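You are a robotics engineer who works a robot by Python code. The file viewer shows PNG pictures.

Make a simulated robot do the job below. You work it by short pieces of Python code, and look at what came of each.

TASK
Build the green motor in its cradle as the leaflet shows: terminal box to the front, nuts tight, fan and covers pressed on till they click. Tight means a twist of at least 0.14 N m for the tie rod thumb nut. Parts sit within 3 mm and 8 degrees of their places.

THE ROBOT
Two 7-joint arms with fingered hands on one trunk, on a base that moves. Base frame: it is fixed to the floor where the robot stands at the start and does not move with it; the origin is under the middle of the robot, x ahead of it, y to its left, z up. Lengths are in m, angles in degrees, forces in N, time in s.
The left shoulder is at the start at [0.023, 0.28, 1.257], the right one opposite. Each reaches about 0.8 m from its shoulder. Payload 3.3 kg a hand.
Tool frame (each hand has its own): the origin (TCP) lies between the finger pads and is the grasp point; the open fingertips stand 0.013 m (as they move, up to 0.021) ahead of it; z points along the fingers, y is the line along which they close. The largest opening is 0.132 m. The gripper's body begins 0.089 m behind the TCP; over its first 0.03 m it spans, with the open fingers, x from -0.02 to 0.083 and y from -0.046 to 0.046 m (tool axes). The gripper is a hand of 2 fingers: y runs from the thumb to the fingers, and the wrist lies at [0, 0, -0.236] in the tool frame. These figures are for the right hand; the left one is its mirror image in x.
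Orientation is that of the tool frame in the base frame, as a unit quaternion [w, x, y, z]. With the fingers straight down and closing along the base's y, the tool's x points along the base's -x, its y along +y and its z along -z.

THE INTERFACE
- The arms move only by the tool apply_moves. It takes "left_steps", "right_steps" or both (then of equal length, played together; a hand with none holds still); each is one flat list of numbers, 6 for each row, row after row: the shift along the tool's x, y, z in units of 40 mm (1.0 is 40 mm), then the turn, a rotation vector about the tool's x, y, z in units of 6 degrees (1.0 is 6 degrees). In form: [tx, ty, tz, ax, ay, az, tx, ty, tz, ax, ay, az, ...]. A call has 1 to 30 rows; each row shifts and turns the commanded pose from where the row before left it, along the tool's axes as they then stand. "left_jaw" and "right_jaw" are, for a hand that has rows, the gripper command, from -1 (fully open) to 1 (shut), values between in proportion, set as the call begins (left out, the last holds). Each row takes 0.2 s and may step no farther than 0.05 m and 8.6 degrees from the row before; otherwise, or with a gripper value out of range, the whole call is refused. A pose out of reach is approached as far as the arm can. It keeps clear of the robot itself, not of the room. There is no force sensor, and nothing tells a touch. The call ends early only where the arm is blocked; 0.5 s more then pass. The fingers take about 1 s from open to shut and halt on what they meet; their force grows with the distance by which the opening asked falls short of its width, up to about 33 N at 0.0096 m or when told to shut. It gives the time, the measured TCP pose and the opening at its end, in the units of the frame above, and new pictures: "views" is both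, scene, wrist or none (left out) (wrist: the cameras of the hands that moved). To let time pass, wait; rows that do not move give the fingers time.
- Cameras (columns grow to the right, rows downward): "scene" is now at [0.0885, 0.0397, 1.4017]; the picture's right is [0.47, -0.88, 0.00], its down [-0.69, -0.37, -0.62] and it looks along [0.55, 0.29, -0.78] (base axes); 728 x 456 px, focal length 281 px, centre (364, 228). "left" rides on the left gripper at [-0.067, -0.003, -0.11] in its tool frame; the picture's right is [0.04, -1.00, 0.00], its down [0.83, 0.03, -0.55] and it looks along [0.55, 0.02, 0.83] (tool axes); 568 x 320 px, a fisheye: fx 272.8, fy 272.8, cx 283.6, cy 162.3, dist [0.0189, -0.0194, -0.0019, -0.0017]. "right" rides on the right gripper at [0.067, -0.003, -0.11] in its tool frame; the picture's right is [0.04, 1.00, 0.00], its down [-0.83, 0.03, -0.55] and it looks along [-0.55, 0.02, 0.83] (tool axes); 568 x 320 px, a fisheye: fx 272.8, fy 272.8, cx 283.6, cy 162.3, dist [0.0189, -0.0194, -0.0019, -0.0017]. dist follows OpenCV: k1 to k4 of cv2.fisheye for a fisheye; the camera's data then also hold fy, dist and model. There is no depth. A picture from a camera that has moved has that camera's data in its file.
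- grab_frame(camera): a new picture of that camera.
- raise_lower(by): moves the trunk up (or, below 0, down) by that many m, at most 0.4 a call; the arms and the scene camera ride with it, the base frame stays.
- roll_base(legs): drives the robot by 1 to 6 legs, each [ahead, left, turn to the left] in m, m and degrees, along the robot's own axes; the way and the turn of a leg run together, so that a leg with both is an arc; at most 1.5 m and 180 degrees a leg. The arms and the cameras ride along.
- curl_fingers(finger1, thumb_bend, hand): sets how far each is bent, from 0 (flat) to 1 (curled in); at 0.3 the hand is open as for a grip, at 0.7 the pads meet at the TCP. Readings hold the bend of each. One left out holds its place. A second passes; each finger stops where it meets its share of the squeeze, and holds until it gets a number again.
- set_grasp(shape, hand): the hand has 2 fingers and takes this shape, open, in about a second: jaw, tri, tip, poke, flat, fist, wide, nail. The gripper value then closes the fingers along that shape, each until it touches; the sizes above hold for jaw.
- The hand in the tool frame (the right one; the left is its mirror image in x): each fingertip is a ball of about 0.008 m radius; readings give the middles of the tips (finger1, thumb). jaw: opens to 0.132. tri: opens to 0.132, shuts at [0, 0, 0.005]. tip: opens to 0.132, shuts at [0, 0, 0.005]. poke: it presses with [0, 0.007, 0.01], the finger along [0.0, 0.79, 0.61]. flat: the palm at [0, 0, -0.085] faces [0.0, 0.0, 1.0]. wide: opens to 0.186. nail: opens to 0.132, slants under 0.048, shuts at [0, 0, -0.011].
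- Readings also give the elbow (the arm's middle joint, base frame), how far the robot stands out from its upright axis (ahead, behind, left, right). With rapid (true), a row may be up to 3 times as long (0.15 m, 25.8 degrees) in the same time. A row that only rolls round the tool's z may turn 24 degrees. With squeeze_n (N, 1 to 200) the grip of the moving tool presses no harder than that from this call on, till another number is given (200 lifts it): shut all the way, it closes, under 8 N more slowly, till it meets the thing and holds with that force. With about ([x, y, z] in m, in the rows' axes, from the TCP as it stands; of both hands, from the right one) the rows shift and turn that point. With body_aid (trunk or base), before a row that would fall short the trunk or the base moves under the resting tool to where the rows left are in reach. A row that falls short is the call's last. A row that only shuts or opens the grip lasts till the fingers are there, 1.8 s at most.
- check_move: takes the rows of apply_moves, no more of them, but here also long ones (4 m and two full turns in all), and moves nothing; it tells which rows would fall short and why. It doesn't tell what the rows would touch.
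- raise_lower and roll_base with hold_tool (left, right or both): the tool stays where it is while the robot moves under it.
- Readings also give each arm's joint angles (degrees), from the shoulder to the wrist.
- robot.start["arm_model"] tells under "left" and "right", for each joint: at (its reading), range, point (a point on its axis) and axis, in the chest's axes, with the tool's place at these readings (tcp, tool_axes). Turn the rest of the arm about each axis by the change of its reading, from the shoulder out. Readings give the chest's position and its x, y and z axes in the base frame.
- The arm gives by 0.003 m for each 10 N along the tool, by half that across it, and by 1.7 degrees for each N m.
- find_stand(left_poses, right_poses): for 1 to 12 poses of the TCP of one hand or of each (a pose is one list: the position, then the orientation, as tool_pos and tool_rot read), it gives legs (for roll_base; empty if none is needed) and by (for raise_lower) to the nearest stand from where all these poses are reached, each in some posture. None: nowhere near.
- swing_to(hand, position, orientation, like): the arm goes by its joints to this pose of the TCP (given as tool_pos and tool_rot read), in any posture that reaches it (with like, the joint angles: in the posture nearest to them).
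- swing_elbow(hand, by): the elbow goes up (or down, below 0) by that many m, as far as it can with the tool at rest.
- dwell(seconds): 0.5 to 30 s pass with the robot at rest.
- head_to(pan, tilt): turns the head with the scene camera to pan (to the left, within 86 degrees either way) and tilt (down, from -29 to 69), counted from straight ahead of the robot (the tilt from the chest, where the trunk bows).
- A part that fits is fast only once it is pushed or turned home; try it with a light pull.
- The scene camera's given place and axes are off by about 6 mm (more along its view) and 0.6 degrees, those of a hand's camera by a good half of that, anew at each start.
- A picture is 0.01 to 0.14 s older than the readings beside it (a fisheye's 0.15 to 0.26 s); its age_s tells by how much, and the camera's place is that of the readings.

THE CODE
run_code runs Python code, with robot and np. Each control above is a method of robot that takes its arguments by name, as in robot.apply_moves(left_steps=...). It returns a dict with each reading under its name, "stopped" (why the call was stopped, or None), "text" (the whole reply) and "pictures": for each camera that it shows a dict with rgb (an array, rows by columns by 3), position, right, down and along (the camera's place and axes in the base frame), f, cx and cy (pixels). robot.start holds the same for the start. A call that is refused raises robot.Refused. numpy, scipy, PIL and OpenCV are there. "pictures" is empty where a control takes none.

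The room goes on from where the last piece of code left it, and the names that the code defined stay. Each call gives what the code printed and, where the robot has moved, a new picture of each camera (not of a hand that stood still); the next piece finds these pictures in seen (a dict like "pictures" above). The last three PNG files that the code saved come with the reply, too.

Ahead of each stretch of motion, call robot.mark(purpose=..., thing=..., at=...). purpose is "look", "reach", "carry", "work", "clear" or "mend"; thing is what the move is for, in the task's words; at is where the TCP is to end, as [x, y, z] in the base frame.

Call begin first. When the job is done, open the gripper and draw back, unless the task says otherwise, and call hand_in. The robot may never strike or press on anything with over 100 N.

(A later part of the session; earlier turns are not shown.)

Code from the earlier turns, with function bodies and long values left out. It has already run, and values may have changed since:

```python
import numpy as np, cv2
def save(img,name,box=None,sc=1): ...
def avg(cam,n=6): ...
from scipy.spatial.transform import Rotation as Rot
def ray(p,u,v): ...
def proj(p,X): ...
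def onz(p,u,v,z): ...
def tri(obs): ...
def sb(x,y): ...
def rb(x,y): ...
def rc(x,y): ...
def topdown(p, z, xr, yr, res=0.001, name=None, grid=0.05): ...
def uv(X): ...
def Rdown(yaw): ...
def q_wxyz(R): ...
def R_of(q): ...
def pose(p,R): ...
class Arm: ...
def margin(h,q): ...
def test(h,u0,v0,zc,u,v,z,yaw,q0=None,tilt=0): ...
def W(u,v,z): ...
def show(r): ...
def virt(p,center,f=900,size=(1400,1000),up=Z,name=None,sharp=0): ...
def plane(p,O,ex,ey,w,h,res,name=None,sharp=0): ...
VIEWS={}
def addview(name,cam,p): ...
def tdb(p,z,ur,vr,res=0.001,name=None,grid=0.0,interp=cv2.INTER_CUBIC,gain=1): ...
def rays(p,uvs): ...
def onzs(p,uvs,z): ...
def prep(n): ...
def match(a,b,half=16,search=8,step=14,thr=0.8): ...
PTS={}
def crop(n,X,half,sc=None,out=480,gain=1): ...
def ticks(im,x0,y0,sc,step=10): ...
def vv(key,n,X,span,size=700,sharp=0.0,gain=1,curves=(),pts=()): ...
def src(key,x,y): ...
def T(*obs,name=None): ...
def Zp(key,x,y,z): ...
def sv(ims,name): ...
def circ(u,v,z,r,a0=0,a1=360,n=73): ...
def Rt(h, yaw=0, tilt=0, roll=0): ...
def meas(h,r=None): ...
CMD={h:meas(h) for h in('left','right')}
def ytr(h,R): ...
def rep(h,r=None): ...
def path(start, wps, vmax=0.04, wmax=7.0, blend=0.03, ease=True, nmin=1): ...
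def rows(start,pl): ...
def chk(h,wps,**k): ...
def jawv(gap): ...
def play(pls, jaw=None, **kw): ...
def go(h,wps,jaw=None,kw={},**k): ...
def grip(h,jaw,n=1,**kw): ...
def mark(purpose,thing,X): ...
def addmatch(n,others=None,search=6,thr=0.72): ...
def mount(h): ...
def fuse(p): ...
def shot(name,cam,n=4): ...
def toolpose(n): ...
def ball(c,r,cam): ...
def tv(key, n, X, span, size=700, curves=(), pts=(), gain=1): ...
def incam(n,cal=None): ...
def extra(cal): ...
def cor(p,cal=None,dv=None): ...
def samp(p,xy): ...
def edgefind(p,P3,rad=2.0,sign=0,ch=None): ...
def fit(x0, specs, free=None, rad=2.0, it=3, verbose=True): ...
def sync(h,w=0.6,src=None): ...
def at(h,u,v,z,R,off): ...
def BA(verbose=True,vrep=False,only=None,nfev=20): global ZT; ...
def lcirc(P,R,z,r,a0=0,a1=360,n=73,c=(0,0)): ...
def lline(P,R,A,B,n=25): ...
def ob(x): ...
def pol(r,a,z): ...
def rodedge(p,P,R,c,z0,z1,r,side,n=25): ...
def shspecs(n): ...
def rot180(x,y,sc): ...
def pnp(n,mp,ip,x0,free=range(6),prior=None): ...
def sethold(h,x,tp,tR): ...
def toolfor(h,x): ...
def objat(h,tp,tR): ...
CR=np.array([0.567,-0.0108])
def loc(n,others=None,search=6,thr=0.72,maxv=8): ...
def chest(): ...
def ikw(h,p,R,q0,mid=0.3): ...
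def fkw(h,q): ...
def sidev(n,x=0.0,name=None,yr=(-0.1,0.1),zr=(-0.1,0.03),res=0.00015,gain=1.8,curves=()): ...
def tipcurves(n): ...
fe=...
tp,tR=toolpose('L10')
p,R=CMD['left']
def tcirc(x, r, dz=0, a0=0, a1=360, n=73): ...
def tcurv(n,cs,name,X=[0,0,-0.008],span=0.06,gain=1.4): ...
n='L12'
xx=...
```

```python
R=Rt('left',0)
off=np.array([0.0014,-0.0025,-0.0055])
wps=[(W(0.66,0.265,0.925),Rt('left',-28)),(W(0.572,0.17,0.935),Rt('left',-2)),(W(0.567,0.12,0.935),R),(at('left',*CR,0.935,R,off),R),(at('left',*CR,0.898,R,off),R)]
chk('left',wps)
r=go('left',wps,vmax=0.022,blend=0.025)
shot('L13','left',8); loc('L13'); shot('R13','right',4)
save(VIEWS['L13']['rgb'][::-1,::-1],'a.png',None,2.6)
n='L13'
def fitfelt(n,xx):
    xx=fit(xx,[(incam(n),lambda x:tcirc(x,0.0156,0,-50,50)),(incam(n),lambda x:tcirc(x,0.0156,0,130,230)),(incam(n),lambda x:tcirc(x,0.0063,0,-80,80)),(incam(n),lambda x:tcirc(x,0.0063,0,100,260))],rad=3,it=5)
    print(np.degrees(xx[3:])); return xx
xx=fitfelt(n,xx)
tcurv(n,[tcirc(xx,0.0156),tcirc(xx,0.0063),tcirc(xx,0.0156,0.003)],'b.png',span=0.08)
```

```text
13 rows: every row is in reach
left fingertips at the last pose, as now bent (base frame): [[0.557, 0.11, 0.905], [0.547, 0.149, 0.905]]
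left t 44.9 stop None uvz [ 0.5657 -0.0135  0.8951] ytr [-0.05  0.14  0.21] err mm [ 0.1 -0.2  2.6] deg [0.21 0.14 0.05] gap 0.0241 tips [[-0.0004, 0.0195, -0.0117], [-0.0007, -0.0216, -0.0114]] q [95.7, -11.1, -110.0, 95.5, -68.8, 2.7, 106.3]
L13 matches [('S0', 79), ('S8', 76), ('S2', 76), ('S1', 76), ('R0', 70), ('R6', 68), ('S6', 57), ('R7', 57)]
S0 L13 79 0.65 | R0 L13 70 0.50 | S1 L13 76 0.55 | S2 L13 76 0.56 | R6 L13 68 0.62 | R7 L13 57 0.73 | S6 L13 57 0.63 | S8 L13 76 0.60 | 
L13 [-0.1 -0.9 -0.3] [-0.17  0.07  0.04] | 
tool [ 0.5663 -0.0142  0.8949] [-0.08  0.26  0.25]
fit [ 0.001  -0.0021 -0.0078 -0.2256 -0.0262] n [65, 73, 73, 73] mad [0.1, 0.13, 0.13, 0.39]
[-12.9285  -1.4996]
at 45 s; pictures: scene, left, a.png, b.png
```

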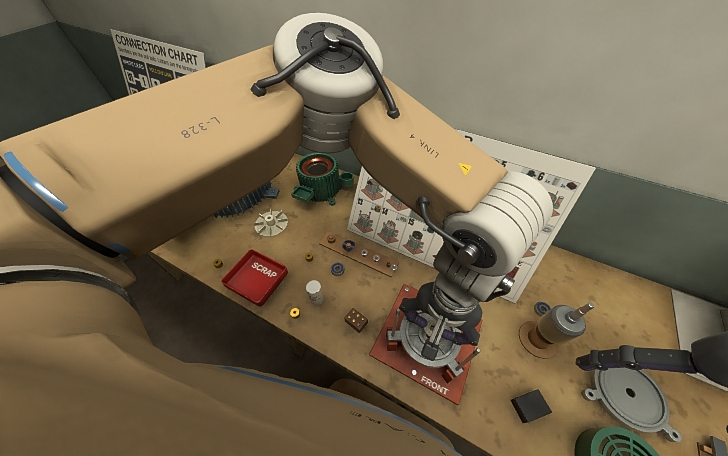

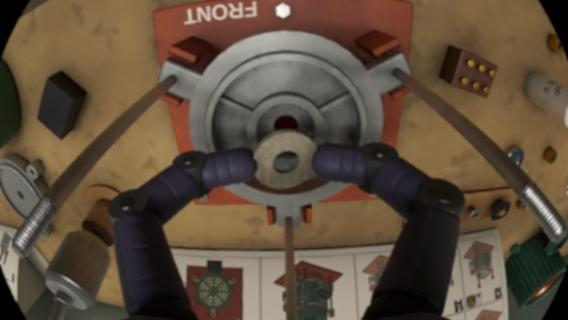

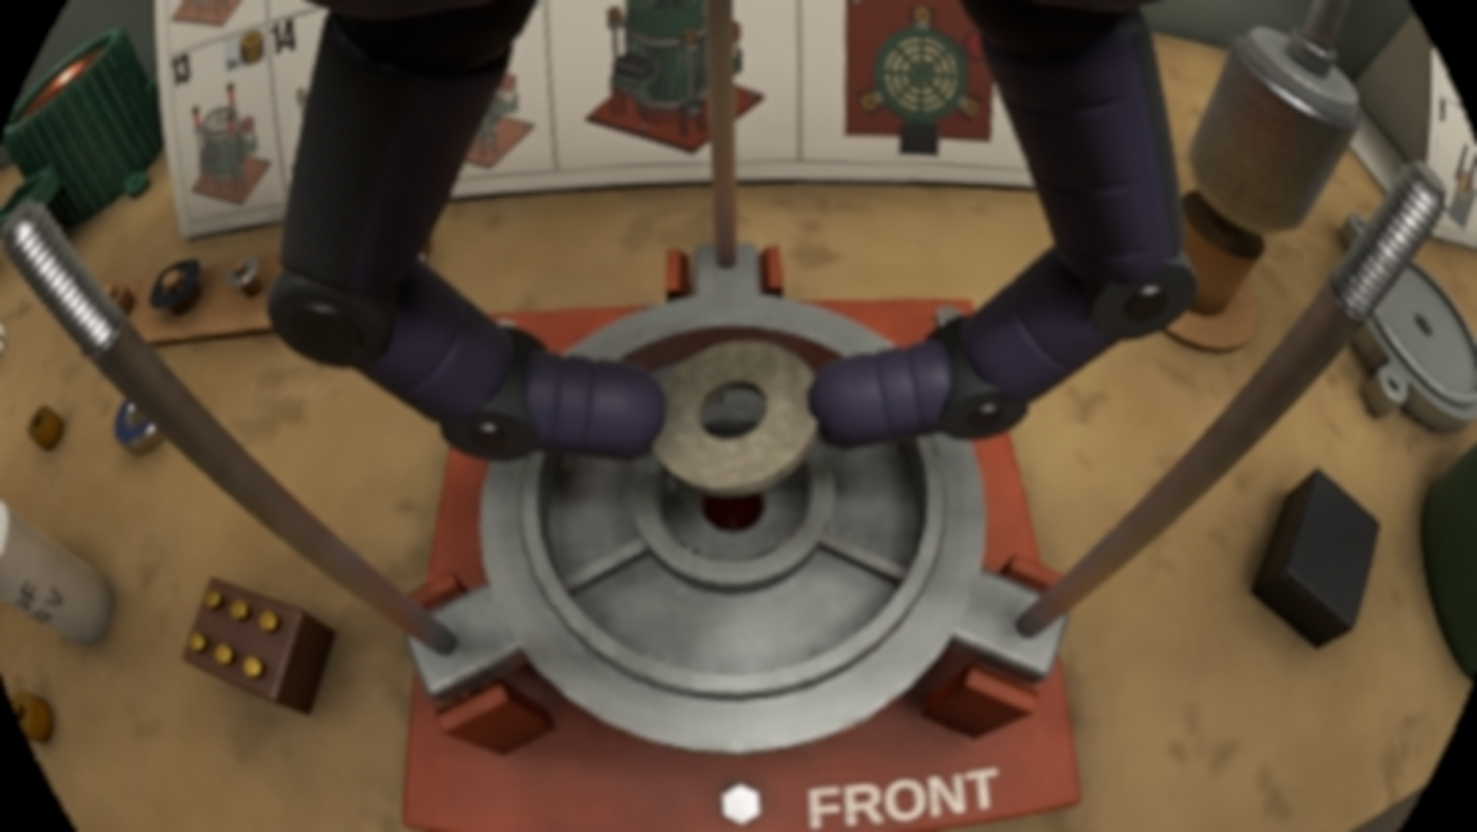

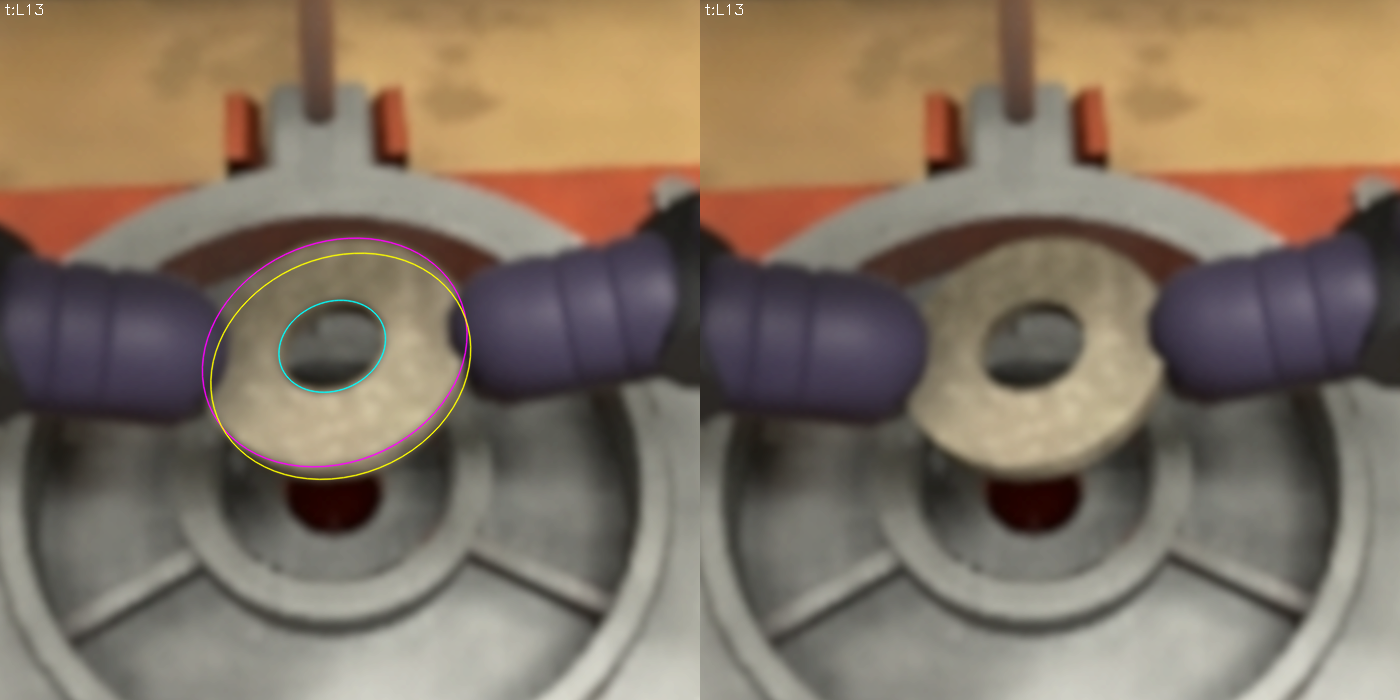

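```python
loc('R13')
def shfit(views,x0,free=[0,1],rad=2):
    sp=[]
    for n,arcs in views:
        for (z,r,a0,a1) in arcs: sp.append((n,lambda x,z=z,r=r,a0=a0,a1=a1:circ(x[0],x[1],x[2]+z,r,a0,a1,40)))
    return fit(x0,sp,free=free,rad=rad),sp
arcsL=[(0.012,0.056,140,220),(0.012,0.056,12,40),(0.012,0.056,-40,-12),(0.012,0.056,88,108),(0.012,0.056,252,272),(0.004,0.007,100,260)]
xs,sp=shfit([('L13',arcsL)],[*CR,0.860]); xs2,_=shfit([('L13',arcsL)],[*CR,0.860],[0,1,2])
xs3,_=shfit([('R8',[(0.012,0.056,20,100),(0.012,0.056,135,170)]),('S8',[(0.012,0.056,15,105),(0.012,0.056,-105,-15)])],[*CR,0.860],[0,1,2])
cs=[s[1](xs) for s in sp]+[circ(*xs[:2],0.872,0.0165),circ(*xs[:2],0.872,0.0215),circ(*xs[:2],0.876,0.0428)]
sv([vv('a','L13',W(*CR,0.872),0.13,size=900,curves=cs,gain=1.3)],'a.png')
tp,tR=toolpose('L13'); wc=tp+tR.apply(tcirc(xx,0,0.0015)[0]); print('washer mid',uv(wc))
```

```text
R13 matches [('R8', 547), ('S8', 281), ('S0', 237), ('S2', 224), ('S6', 209), ('S1', 209), ('R0', 209), ('R1', 172)]
S0 R13 80 0.51 | R0 R13 80 0.68 | S1 R13 80 0.33 | R1 R13 80 0.41 | S2 R13 80 0.33 | S6 R13 80 0.25 | R8 R13 80 0.48 | S8 R13 80 0.39 | 
R13 [ 0.1 -0.7  0. ] [ 0.   -0.01  0.01] | 
tool [ 0.5595 -0.2515  1.037 ] [-0.    0.34 -0.02]
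fit [ 0.5677 -0.0117  0.86  ] n [40, 40, 40, 40, 40, 40] mad [0.2, 0.28, 0.17, 0.16, 0.45, 0.08]
fit [ 0.5679 -0.0116  0.8595] n [40, 40, 40, 40, 40, 40] mad [0.15, 0.22, 0.25, 0.1, 0.09, 0.08]
fit [ 0.5679 -0.0115  0.8597] n [37, 40, 40, 40] mad [0.18, 0.07, 0.07, 0.08]
washer mid [ 0.5672 -0.0124  0.9013]
at 45 s; pictures: a.png
```

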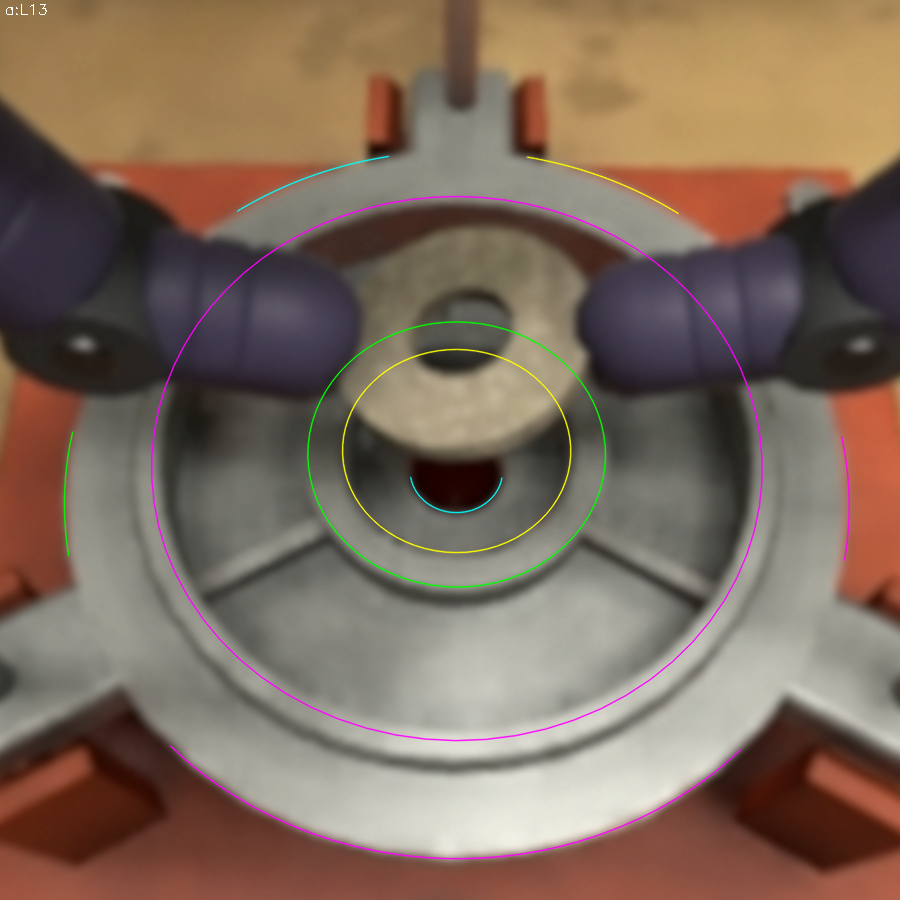

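```python
SC=np.array([0.5679,-0.0116])
CMD['left']=(tp,CMD['left'][1]); p,R=CMD['left']
d=W(*SC,0)-wc; d[2]=0.8712-tp[2]
r=go('left',[(p+d,R)],vmax=0.007)
shot('L14','left',6); loc('L14'); x14=fitfelt('L14',xx); xs,_=shfit([('L14',arcsL[:5])],[*SC,0.8597]); tp,tR=toolpose('L14'); wc=tp+tR.apply(tcirc(x14,0,0.0015)[0]); print('washer mid',uv(wc))
tcurv('L14',[tcirc(x14,0.0156)],'b.png',span=0.08)
```

```text
left t 46.3 stop None uvz [ 0.5676 -0.0129  0.87  ] ytr [-0.05  0.14  0.21] err mm [ 0.6  0.4 -1.2] deg [0.21 0.14 0.05] gap 0.0241 tips [[-0.0004, 0.0195, -0.0117], [-0.0007, -0.0216, -0.0114]] q [93.0, -12.1, -113.7, 92.7, -65.9, 1.0, 104.7]
L14 matches [('L13', 65), ('R6', 52), ('S8', 48), ('S2', 47), ('S0', 47), ('R7', 47), ('S1', 46), ('R0', 43)]
S0 L14 47 0.67 | R0 L14 43 0.38 | S1 L14 46 0.58 | S2 L14 47 0.56 | R6 L14 52 0.61 | R7 L14 47 0.59 | S8 L14 48 0.55 | L13 L14 65 0.41 | 
L14 [ 0.5 -0.3 -0.8] [-0.12  0.07  0.11] | 
tool [ 0.5675 -0.0128  0.8705] [-0.11  0.22  0.28]
fit [ 0.002  -0.0022 -0.0061 -0.231   0.0049] n [59, 73, 73, 73] mad [0.29, 0.17, 0.18, 0.47]
[-13.2354   0.2812]
fit [ 0.5678 -0.0116  0.8597] n [40, 40, 40, 34, 37] mad [0.12, 0.46, 0.4, 0.42, 0.32]
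washer mid [ 0.5695 -0.0109  0.8752]
at 46 s; pictures: scene, left, b.png
```

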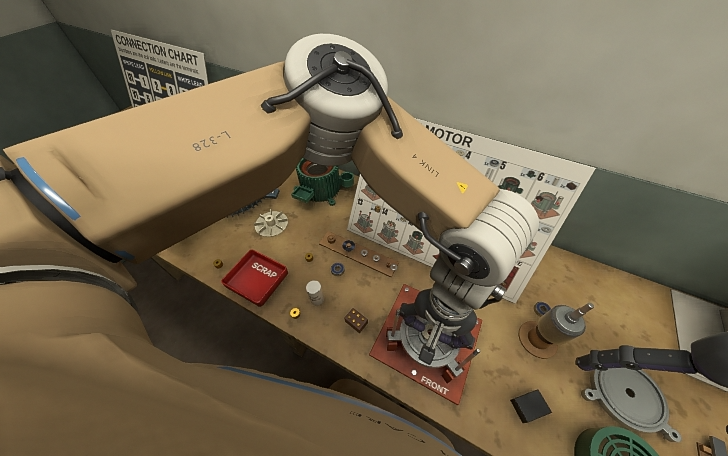

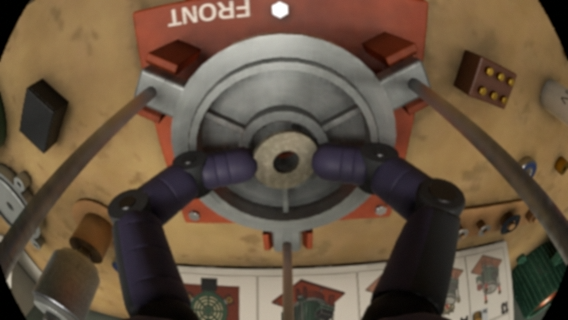

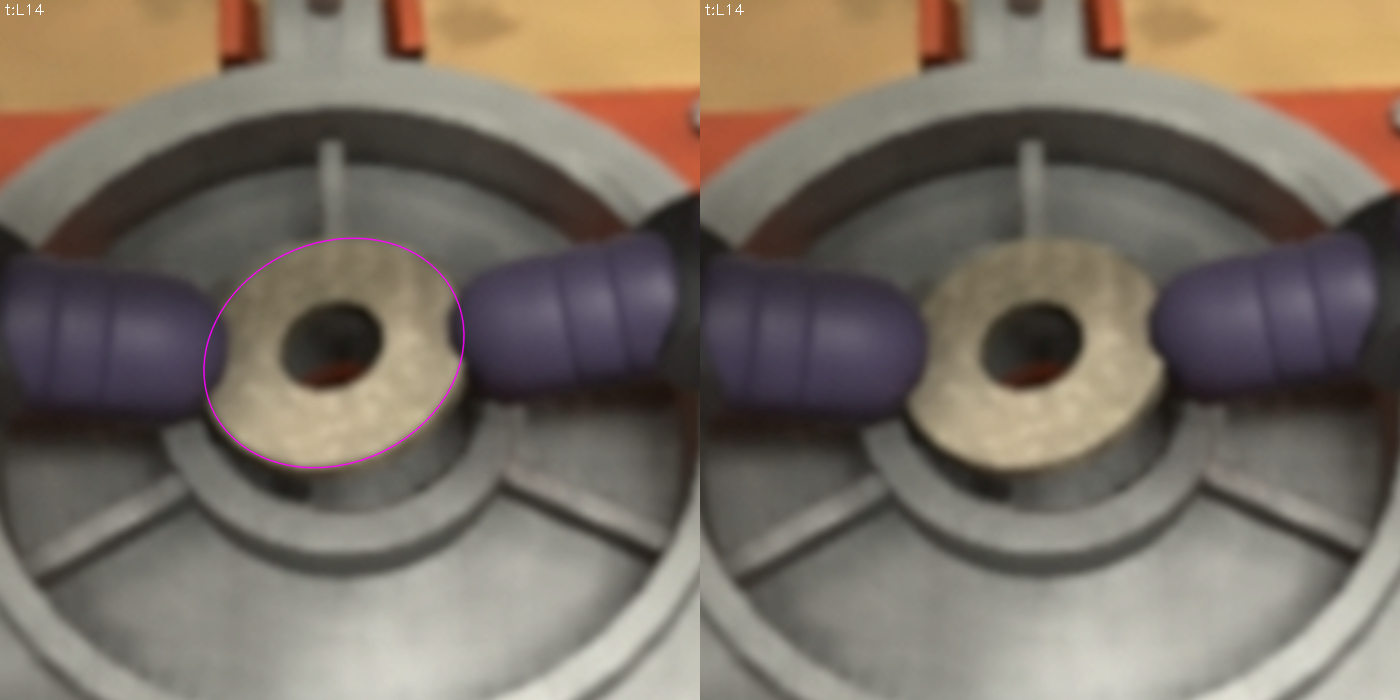

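```python
p,R=CMD['left']
r=go('left',[(p+W(-0.0009,-0.0007,0),R)])
mark('clear','felt washer',W(0.567,0.12,0.935))
r=grip('left',jawv(0.044),squeeze_n=200)
shot('L15','left',6)
tcurv('L15',[],'b.png',span=0.08,X=[0,0,0])
```

```text
left t 46.7 stop None uvz [ 0.5646 -0.0112  0.8688] ytr [-0.05  0.14  0.21] err mm [-1.5  2.8 -2.4] deg [0.21 0.14 0.05] gap 0.0241 tips [[-0.0004, 0.0195, -0.0117], [-0.0007, -0.0216, -0.0114]] q [93.0, -12.1, -113.7, 93.0, -65.9, 0.8, 104.9]
left t 47.7 stop None uvz [ 0.5647 -0.0112  0.8689] ytr [-0.05  0.14  0.21] err mm [-1.4  2.8 -2.3] deg [0.21 0.14 0.05] gap 0.0471 tips [[0.0, 0.0309, -0.0114], [-0.0007, -0.0311, -0.0116]] q [93.0, -12.1, -113.7, 93.0, -65.9, 0.8, 104.8]
at 48 s; pictures: scene, left, b.png
```

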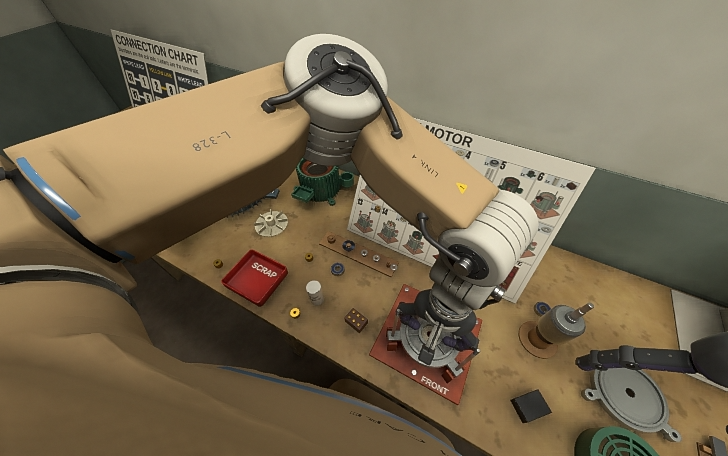

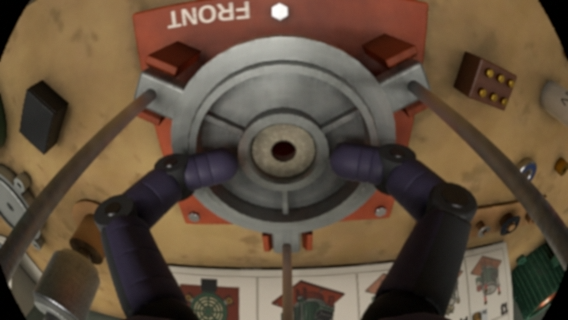

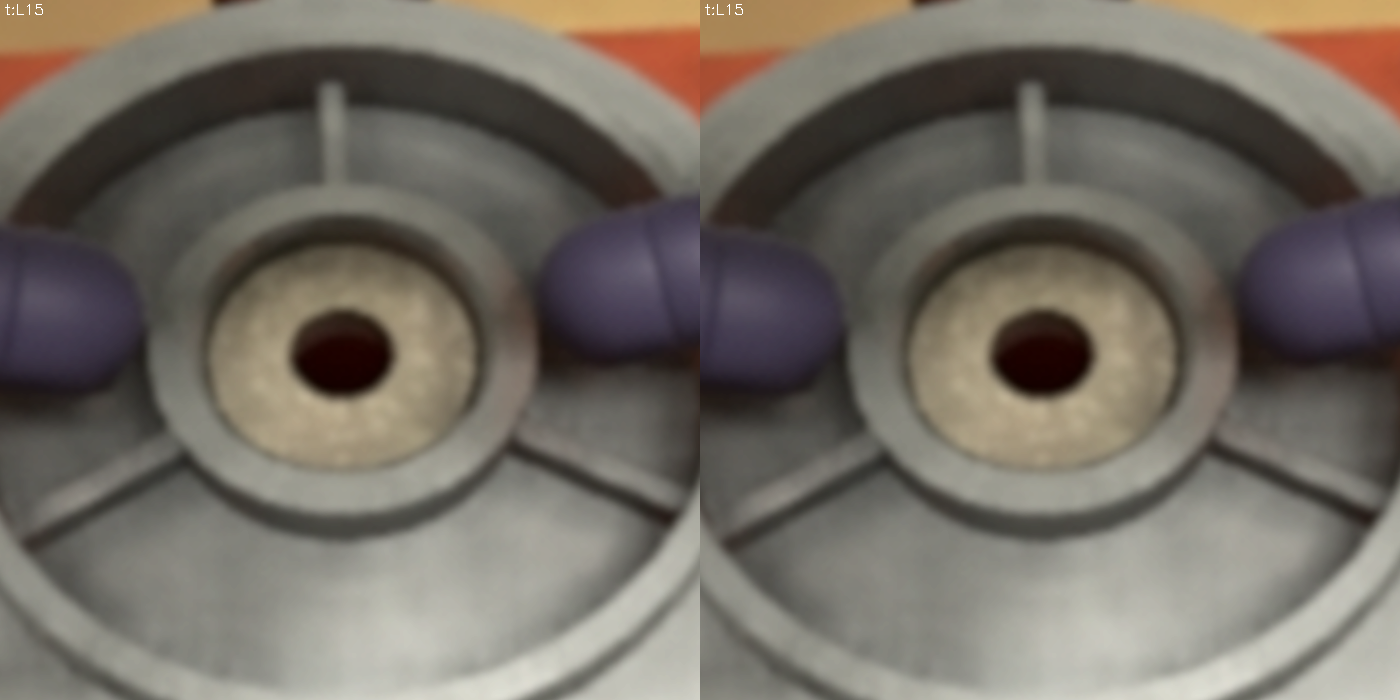

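```python
loc('L11'); loc('L12')
X=W(0.628,0.228,0.83)
sv([vv('a','L10',X,0.06,size=500),vv('b','R7',X,0.06,size=500),vv('c','L9',X,0.06,size=500)],'a.png')
be=fit([0.626,0.227,0.830,0.0065],[(n,lambda x:circ(*x)) for n in['L9','L10','L11','L12']],rad=4,it=4)
be2=fit([*be[:3],0.016],[('L10',lambda x:circ(*x,-170,-10)),('L11',lambda x:circ(*x,-170,-10)),('R6',lambda x:circ(*x,0,140)),('R7',lambda x:circ(*x,0,140)),('R1',lambda x:circ(*x,0,140))],rad=2)
cs=[circ(*be2),circ(*be2[:2],0.82,be2[3]),circ(*be)]
sv([vv('a','L10',X,0.06,size=500,curves=cs),vv('b','R7',X,0.06,size=500,curves=cs),vv('c','L9',X,0.06,size=500,curves=cs)],'b.png')
```

```text
L11 matches [('L10', 69), ('L9', 64), ('S2', 59), ('S1', 57), ('R1', 56), ('L1', 56), ('S8', 53), ('S6', 45)]
S1 L11 57 0.44 | R1 L11 56 0.66 | L1 L11 56 0.60 | S2 L11 59 0.50 | S6 L11 45 0.55 | S8 L11 53 0.46 | L9 L11 64 0.68 | L10 L11 69 0.43 | 
L11 [ 0.5 -0.7 -0.2] [-0.03 -0.08 -0.04] | 
tool [0.6871 0.2832 0.83  ] [-39.94   0.21  -0.01]
L12 matches [('L10', 92), ('L11', 74), ('L9', 61), ('S8', 58), ('S2', 58), ('S1', 53), ('L1', 53), ('R1', 52)]
S1 L12 53 0.41 | R1 L12 52 0.57 | L1 L12 53 0.56 | S2 L12 58 0.45 | S8 L12 58 0.32 | L9 L12 61 0.62 | L10 L12 80 0.21 | L11 L12 74 0.29 | 
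L12 [ 0.9 -1.1 -0.3] [-0.03 -0.01 -0.02] | 
tool [0.6882 0.2837 0.8626] [-39.99   0.22   0.03]
fit [0.6251 0.2273 0.8299 0.0063] n [73, 73, 73, 73] mad [0.51, 0.08, 0.1, 0.09]
fit [0.625  0.2266 0.8295 0.0152] n [73, 73, 73, 73, 65] mad [0.13, 0.11, 0.08, 0.09, 0.69]
at 48 s; pictures: a.png, b.png
```

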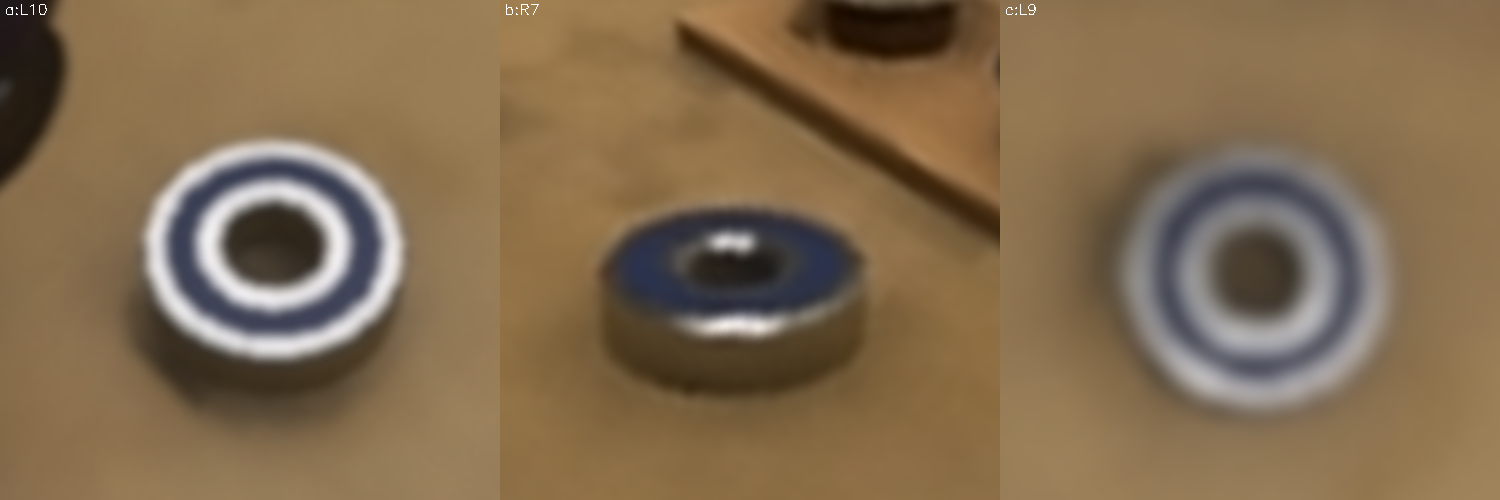

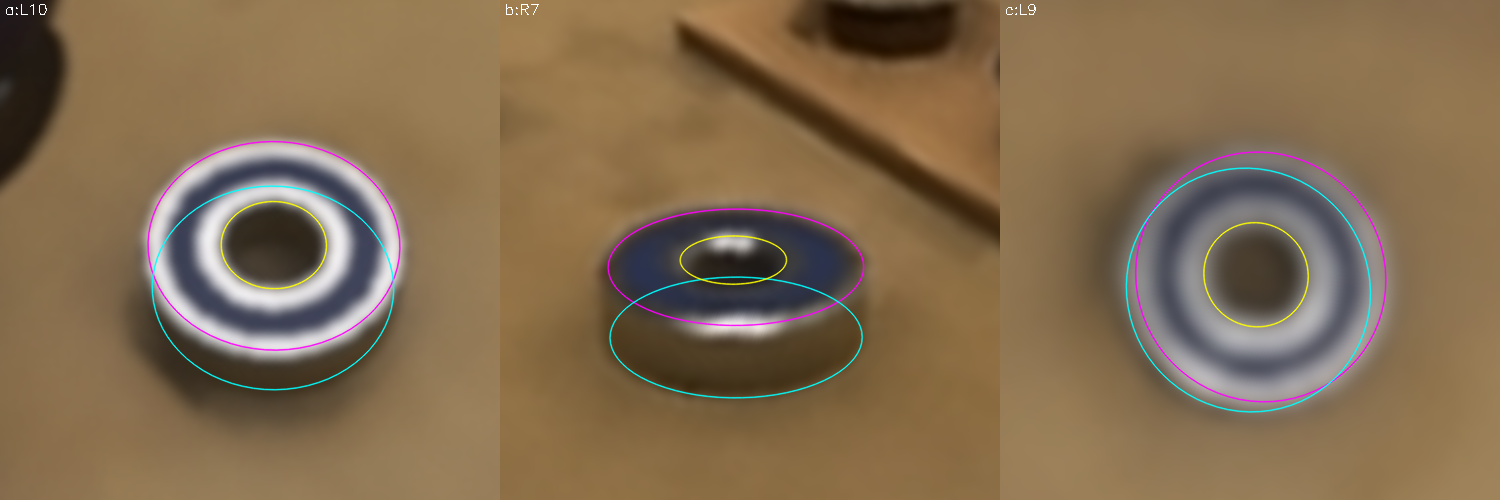

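```python
B1=np.array([0.6251,0.2272])
mark('reach','bearing',W(*B1,0.82))
p,R=CMD['left']; R2=Rt('left',-25)
g=at('left',*B1,0.8305,R2,[0,-0.0005,-0.0114])
wps=[(W(0.567,-0.013,0.93),R),(W(0.568,0.13,0.935),R),(g+[0,0,0.09],R2),(g+[0,0,0.012],R2)]
pl=path(CMD['left'],wps,vmax=0.03,blend=0.025); pl+=path(pl[-1],[(g,R2)],vmax=0.006,ease=False)
r=play({'left':pl})
shot('L16','left',6); loc('L16')
def fitbear(n,x0,free=[0,1]):
    c=incam(n); x=fit(x0,[(c,lambda x:tcirc(x,0.0063)),(c,lambda x:tcirc(x,0.0155,0,-55,55) if VIEWS[n]['cam']=='left' else tcirc(x,0.0155,0,125,235))],free=free,rad=2.5,it=4); return x
tp,tR=toolpose('L16'); x0=np.r_[tR.inv().apply(W(*B1,0.83)-tp),0,0]; print(x0)
xb=fitbear('L16',x0)
tcurv('L16',[tcirc(xb,0.016),tcirc(xb,0.0063)]+tipcurves('L16'),'a.png',span=0.08)
```

```text
left t 52.1 stop None uvz [0.626  0.2279 0.8195] ytr [-24.85   0.1    0.12] err mm [1.1 1.2 0.4] deg [ 0.12  0.1  -0.15] gap 0.0473 tips [[0.0, 0.0309, -0.0114], [-0.0007, -0.0311, -0.0116]] q [89.6, 30.3, -123.2, 102.7, -57.0, -8.3, 45.5]
L16 matches [('S2', 60), ('S8', 56), ('S1', 55), ('S6', 49), ('S0', 45), ('R1', 38), ('L9', 31), ('L12', 27)]
S0 L16 45 0.65 | S1 L16 55 0.36 | R1 L16 38 0.31 | S2 L16 60 0.45 | S6 L16 49 0.44 | S8 L16 56 0.41 | L9 L16 31 0.50 | L12 L16 27 0.59 | 
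L16 [ 1.3 -1.1 -0.1] [-0.   -0.    0.07] | 
tool [0.6261 0.2289 0.8187] [-24.92   0.17   0.13]
[-0.0002  0.0019 -0.0113  0.      0.    ]
fit [-0.0002  0.0019 -0.0113  0.      0.    ] n [73, 32] mad [0.25, 0.45]
at 52 s; pictures: scene, left, a.png
```

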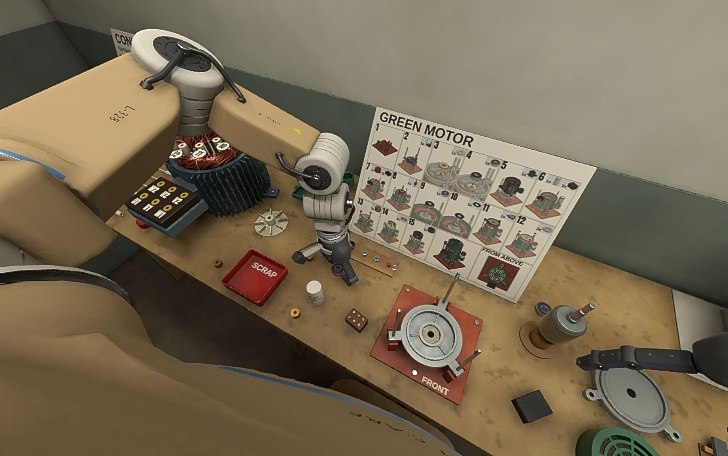

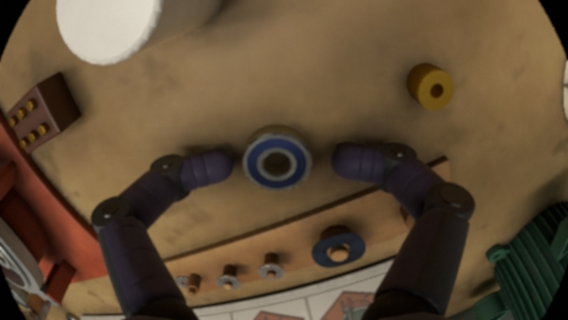

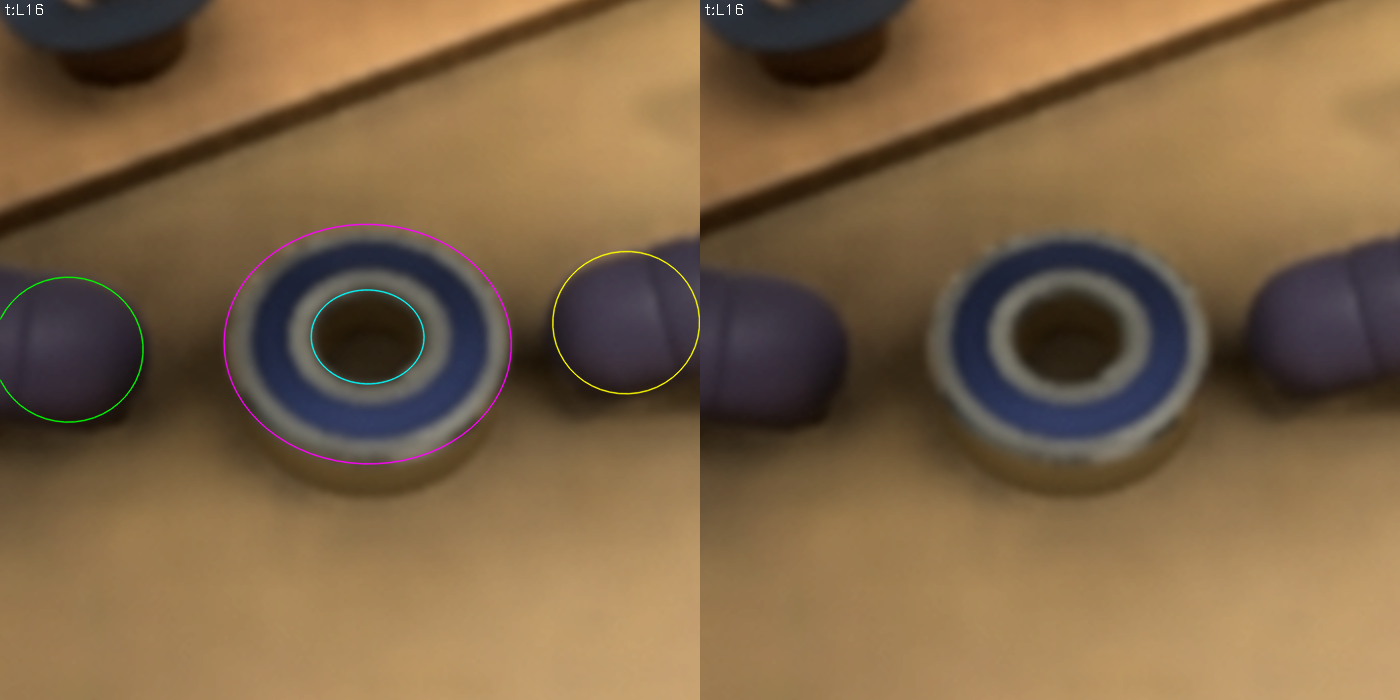

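```python
CMD['left']=(tp,CMD['left'][1])
r=grip('left',1.0,squeeze_n=6)
mark('carry','bearing',W(*SC,0.868))
p,R2=CMD['left']; R=Rt('left',0); off=np.array([0,0,-0.0013])
pl=path(CMD['left'],[(p+[0,0,0.016],R2)],vmax=0.008,ease=False)
r=play({'left':pl})
shot('L17','left',4); xb=fitbear('L17',xb,[0,1,2,3,4]); print(np.degrees(xb[3:]))
tcurv('L17',[tcirc(xb,0.016),tcirc(xb,0.0063),tcirc(xb,0.016,0.01)]+tipcurves('L17'),'a.png',span=0.08)
```

```text
left t 53.6 stop None uvz [0.6259 0.2281 0.8194] ytr [-24.85   0.1    0.12] err mm [-0.2 -0.8  0.7] deg [ 0.12  0.1  -0.15] gap 0.028 tips [[0.0002, 0.02, -0.0129], [-0.0001, -0.024, -0.0121]] q [89.6, 30.3, -123.2, 102.7, -57.0, -8.3, 45.5]
left t 54.7 stop None uvz [0.6257 0.2277 0.835 ] ytr [-24.85   0.1    0.12] err mm [-0.4 -1.2  0.3] deg [ 0.12  0.1  -0.15] gap 0.0248 tips [[0.0001, 0.0206, -0.0107], [0.0004, -0.0227, -0.0102]] q [92.1, 30.7, -123.5, 104.9, -57.8, -7.1, 47.0]
fit [ 0.0064  0.0024 -0.0003  0.5189  0.2764] n [46, 3] mad [0.12, 1.66]
[29.7282 15.8386]
at 55 s; pictures: scene, left, a.png
```

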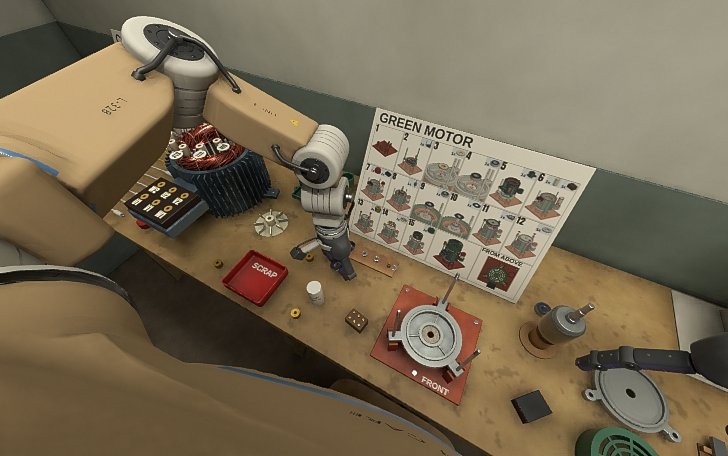

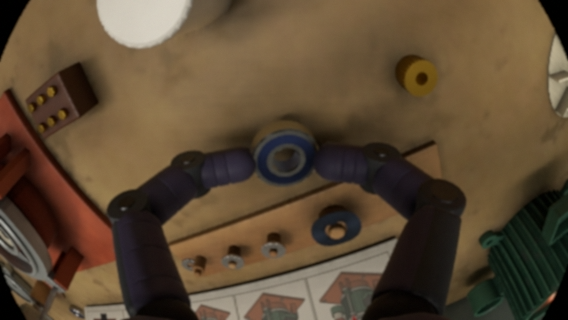

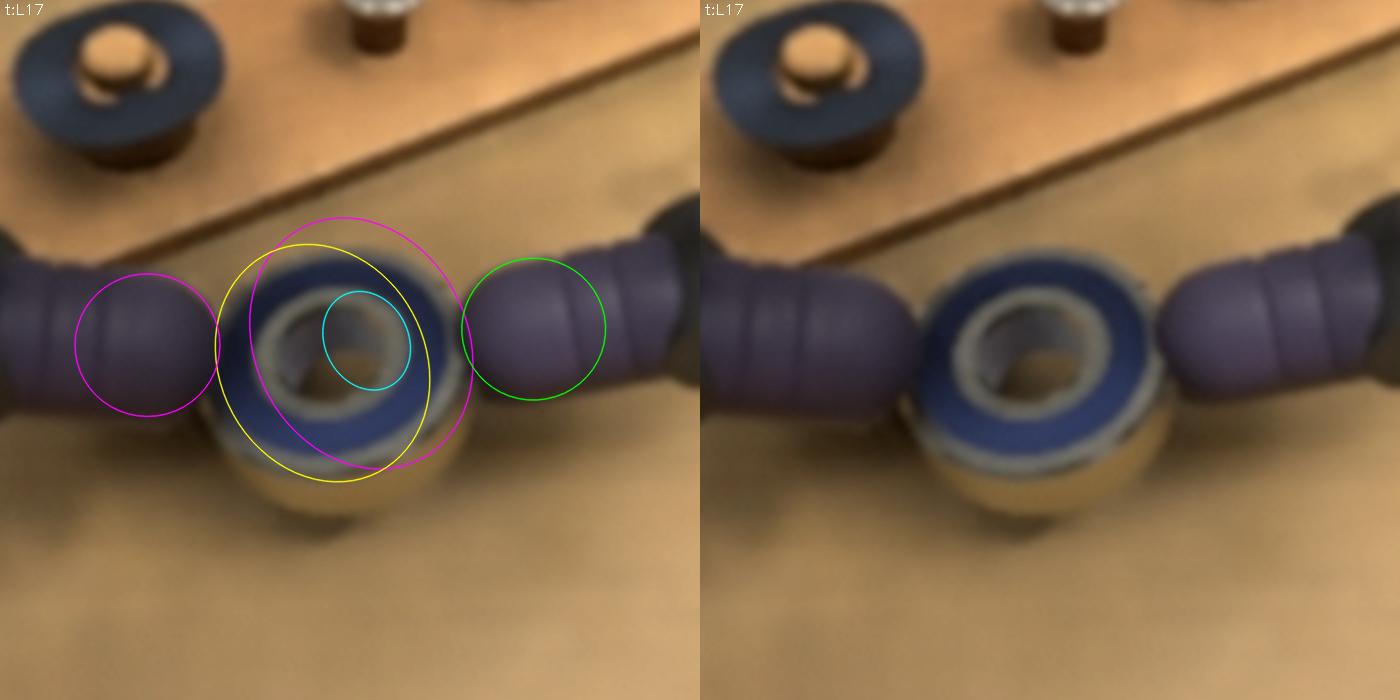

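```python
c=incam('L16')
xr=fit([-0.0002,0.0019,-0.0113,0,0,0.009,0.0133],[(c,lambda x:tcirc(x,x[5]),dict(ch=[-1,0,1])),(c,lambda x:tcirc(x,x[6]),dict(ch=[-1,0,1]))],free=[0,1,5,6])
RI,RO=xr[5:]
def fitbear(n,x0,free=[0,1,2,3,4],rad=3):
    c=incam(n); x=fit(x0,[(c,lambda x:tcirc(x,RI),dict(ch=[-1,0,1],sign=sg)),(c,lambda x:tcirc(x,RO),dict(ch=[-1,0,1],sign=-sg))],free=free,rad=rad,it=5); print(np.degrees(x[3:])); return x
for sg in(1,-1): xb=fitbear('L16',xr[:5])
```

```text
fit [ 0.      0.0021 -0.0113  0.      0.      0.0091  0.0133] n [73, 60] mad [0.12, 0.18]
fit [ 0.0003  0.0022 -0.0109 -0.014   0.0117] n [73, 55] mad [0.15, 0.18]
[-0.8013  0.6722]
fit [ 0.      0.0021 -0.0113  0.      0.    ] n [0, 0] mad [None, None]
[0. 0.]
at 55 s; pictures: none, as the robot has not moved
```

```python
sg=1
xb=fitbear('L17',[0.001,-0.002,-0.008,-0.2,0],rad=4)
tcurv('L17',[tcirc(xb,RI),tcirc(xb,RO),tcirc(xb,0.016,0.01)],'a.png',span=0.06)
```

```text
fit [-0.0003 -0.0023 -0.0085 -0.1568 -0.0221] n [73, 46] mad [0.12, 0.18]
[-8.9861 -1.2687]
at 55 s; pictures: a.png
```

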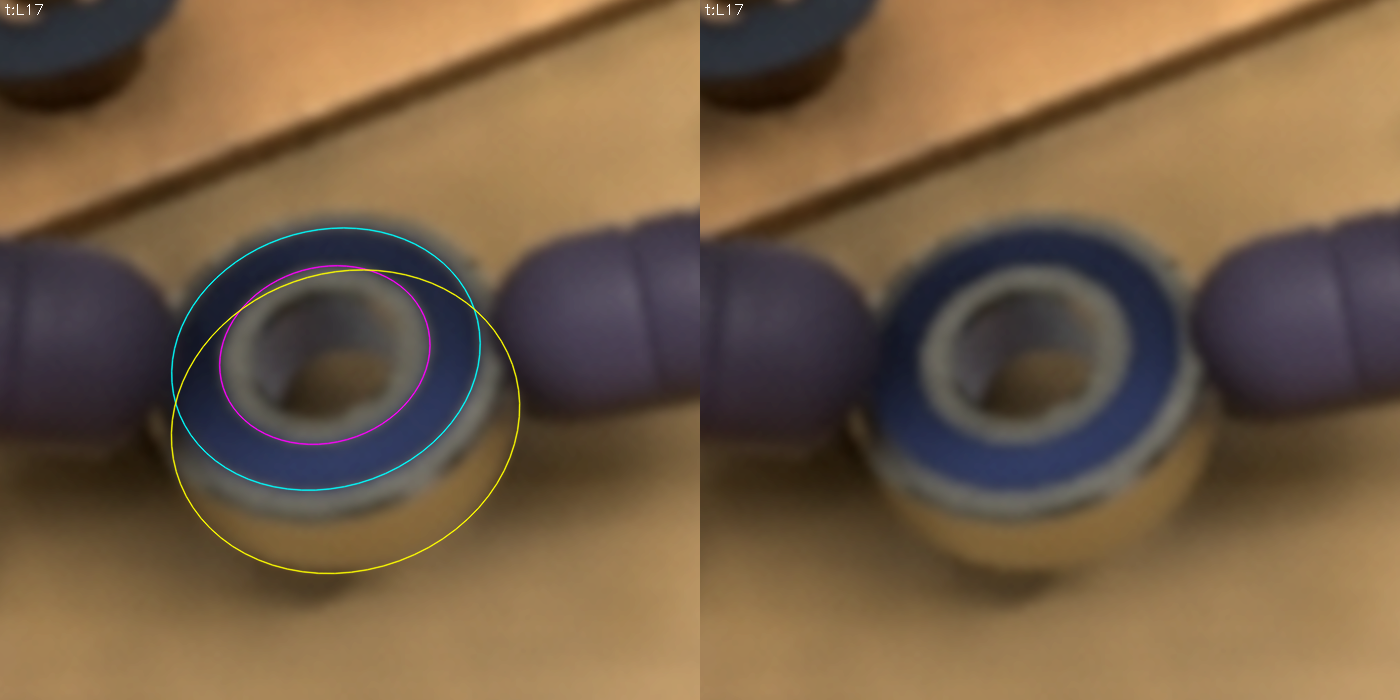

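```python
R=Rt('left',0,0,4.5); off=tcirc(xb,0,0.01)[0]; print(off)
g=at('left',*SC,0.8717+0.014,R,off)
wps=[(W(0.615,0.22,0.915),Rt('left',-15)),(W(0.570,0.15,0.935),Rt('left',-1,0,2)),(W(0.568,0.11,0.935),Rt('left',0,0,3)),(g+[0,0,0.045],R),(g,R)]
chk('left',wps)
r=go('left',wps,vmax=0.024,blend=0.025)
shot('L18','left',8); loc('L18'); xb=fitbear('L18',xb)
xs,_=shfit([('L18',arcsL[:5])],[*SC,0.8597]); tp,tR=toolpose('L18'); wc=tp+tR.apply(tcirc(xb,0,0.01)[0]); print('bearing bottom',uv(wc))
tcurv('L18',[tcirc(xb,RI),tcirc(xb,RO),tcirc(xb,0.016,0.01)],'a.png',span=0.08)
```

```text
[-0.0005 -0.0007  0.0014]
11 rows: every row is in reach
left fingertips at the last pose, as now bent (base frame): [[0.558, 0.107, 0.895], [0.548, 0.149, 0.899]]
left t 58.8 stop None uvz [ 0.5666 -0.0145  0.8861] ytr [ 0.08 -0.04  4.28] err mm [-1.8 -2.1 -0.9] deg [-0.22 -0.04 -0.08] gap 0.0247 tips [[0.0004, 0.0194, -0.0109], [0.0004, -0.0227, -0.0102]] q [97.9, -16.8, -114.2, 90.2, -67.9, 7.9, 106.8]
L18 matches [('L13', 71), ('S1', 67), ('S8', 64), ('S2', 59), ('S0', 59), ('L14', 56), ('R7', 49), ('R0', 49)]
S0 L18 59 0.61 | R0 L18 49 0.37 | S1 L18 67 0.62 | S2 L18 59 0.57 | R7 L18 49 0.81 | S8 L18 64 0.50 | L13 L18 71 0.32 | L14 L18 56 0.34 | 
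L18 [ 0.1 -0.1 -0.8] [-0.21  0.12  0.15] | 
tool [ 0.5676 -0.0147  0.8869] [0.   0.22 4.48]
fit [ 0.0004 -0.0021 -0.0072 -0.1552  0.0221] n [73, 71] mad [0.18, 0.25]
[-8.8928  1.2634]
fit [ 0.5678 -0.0117  0.8597] n [40, 40, 40, 40, 40] mad [0.13, 0.31, 0.2, 0.06, 0.16]
bearing bottom [ 0.5682 -0.0139  0.8843]
at 59 s; pictures: scene, left, a.png
```

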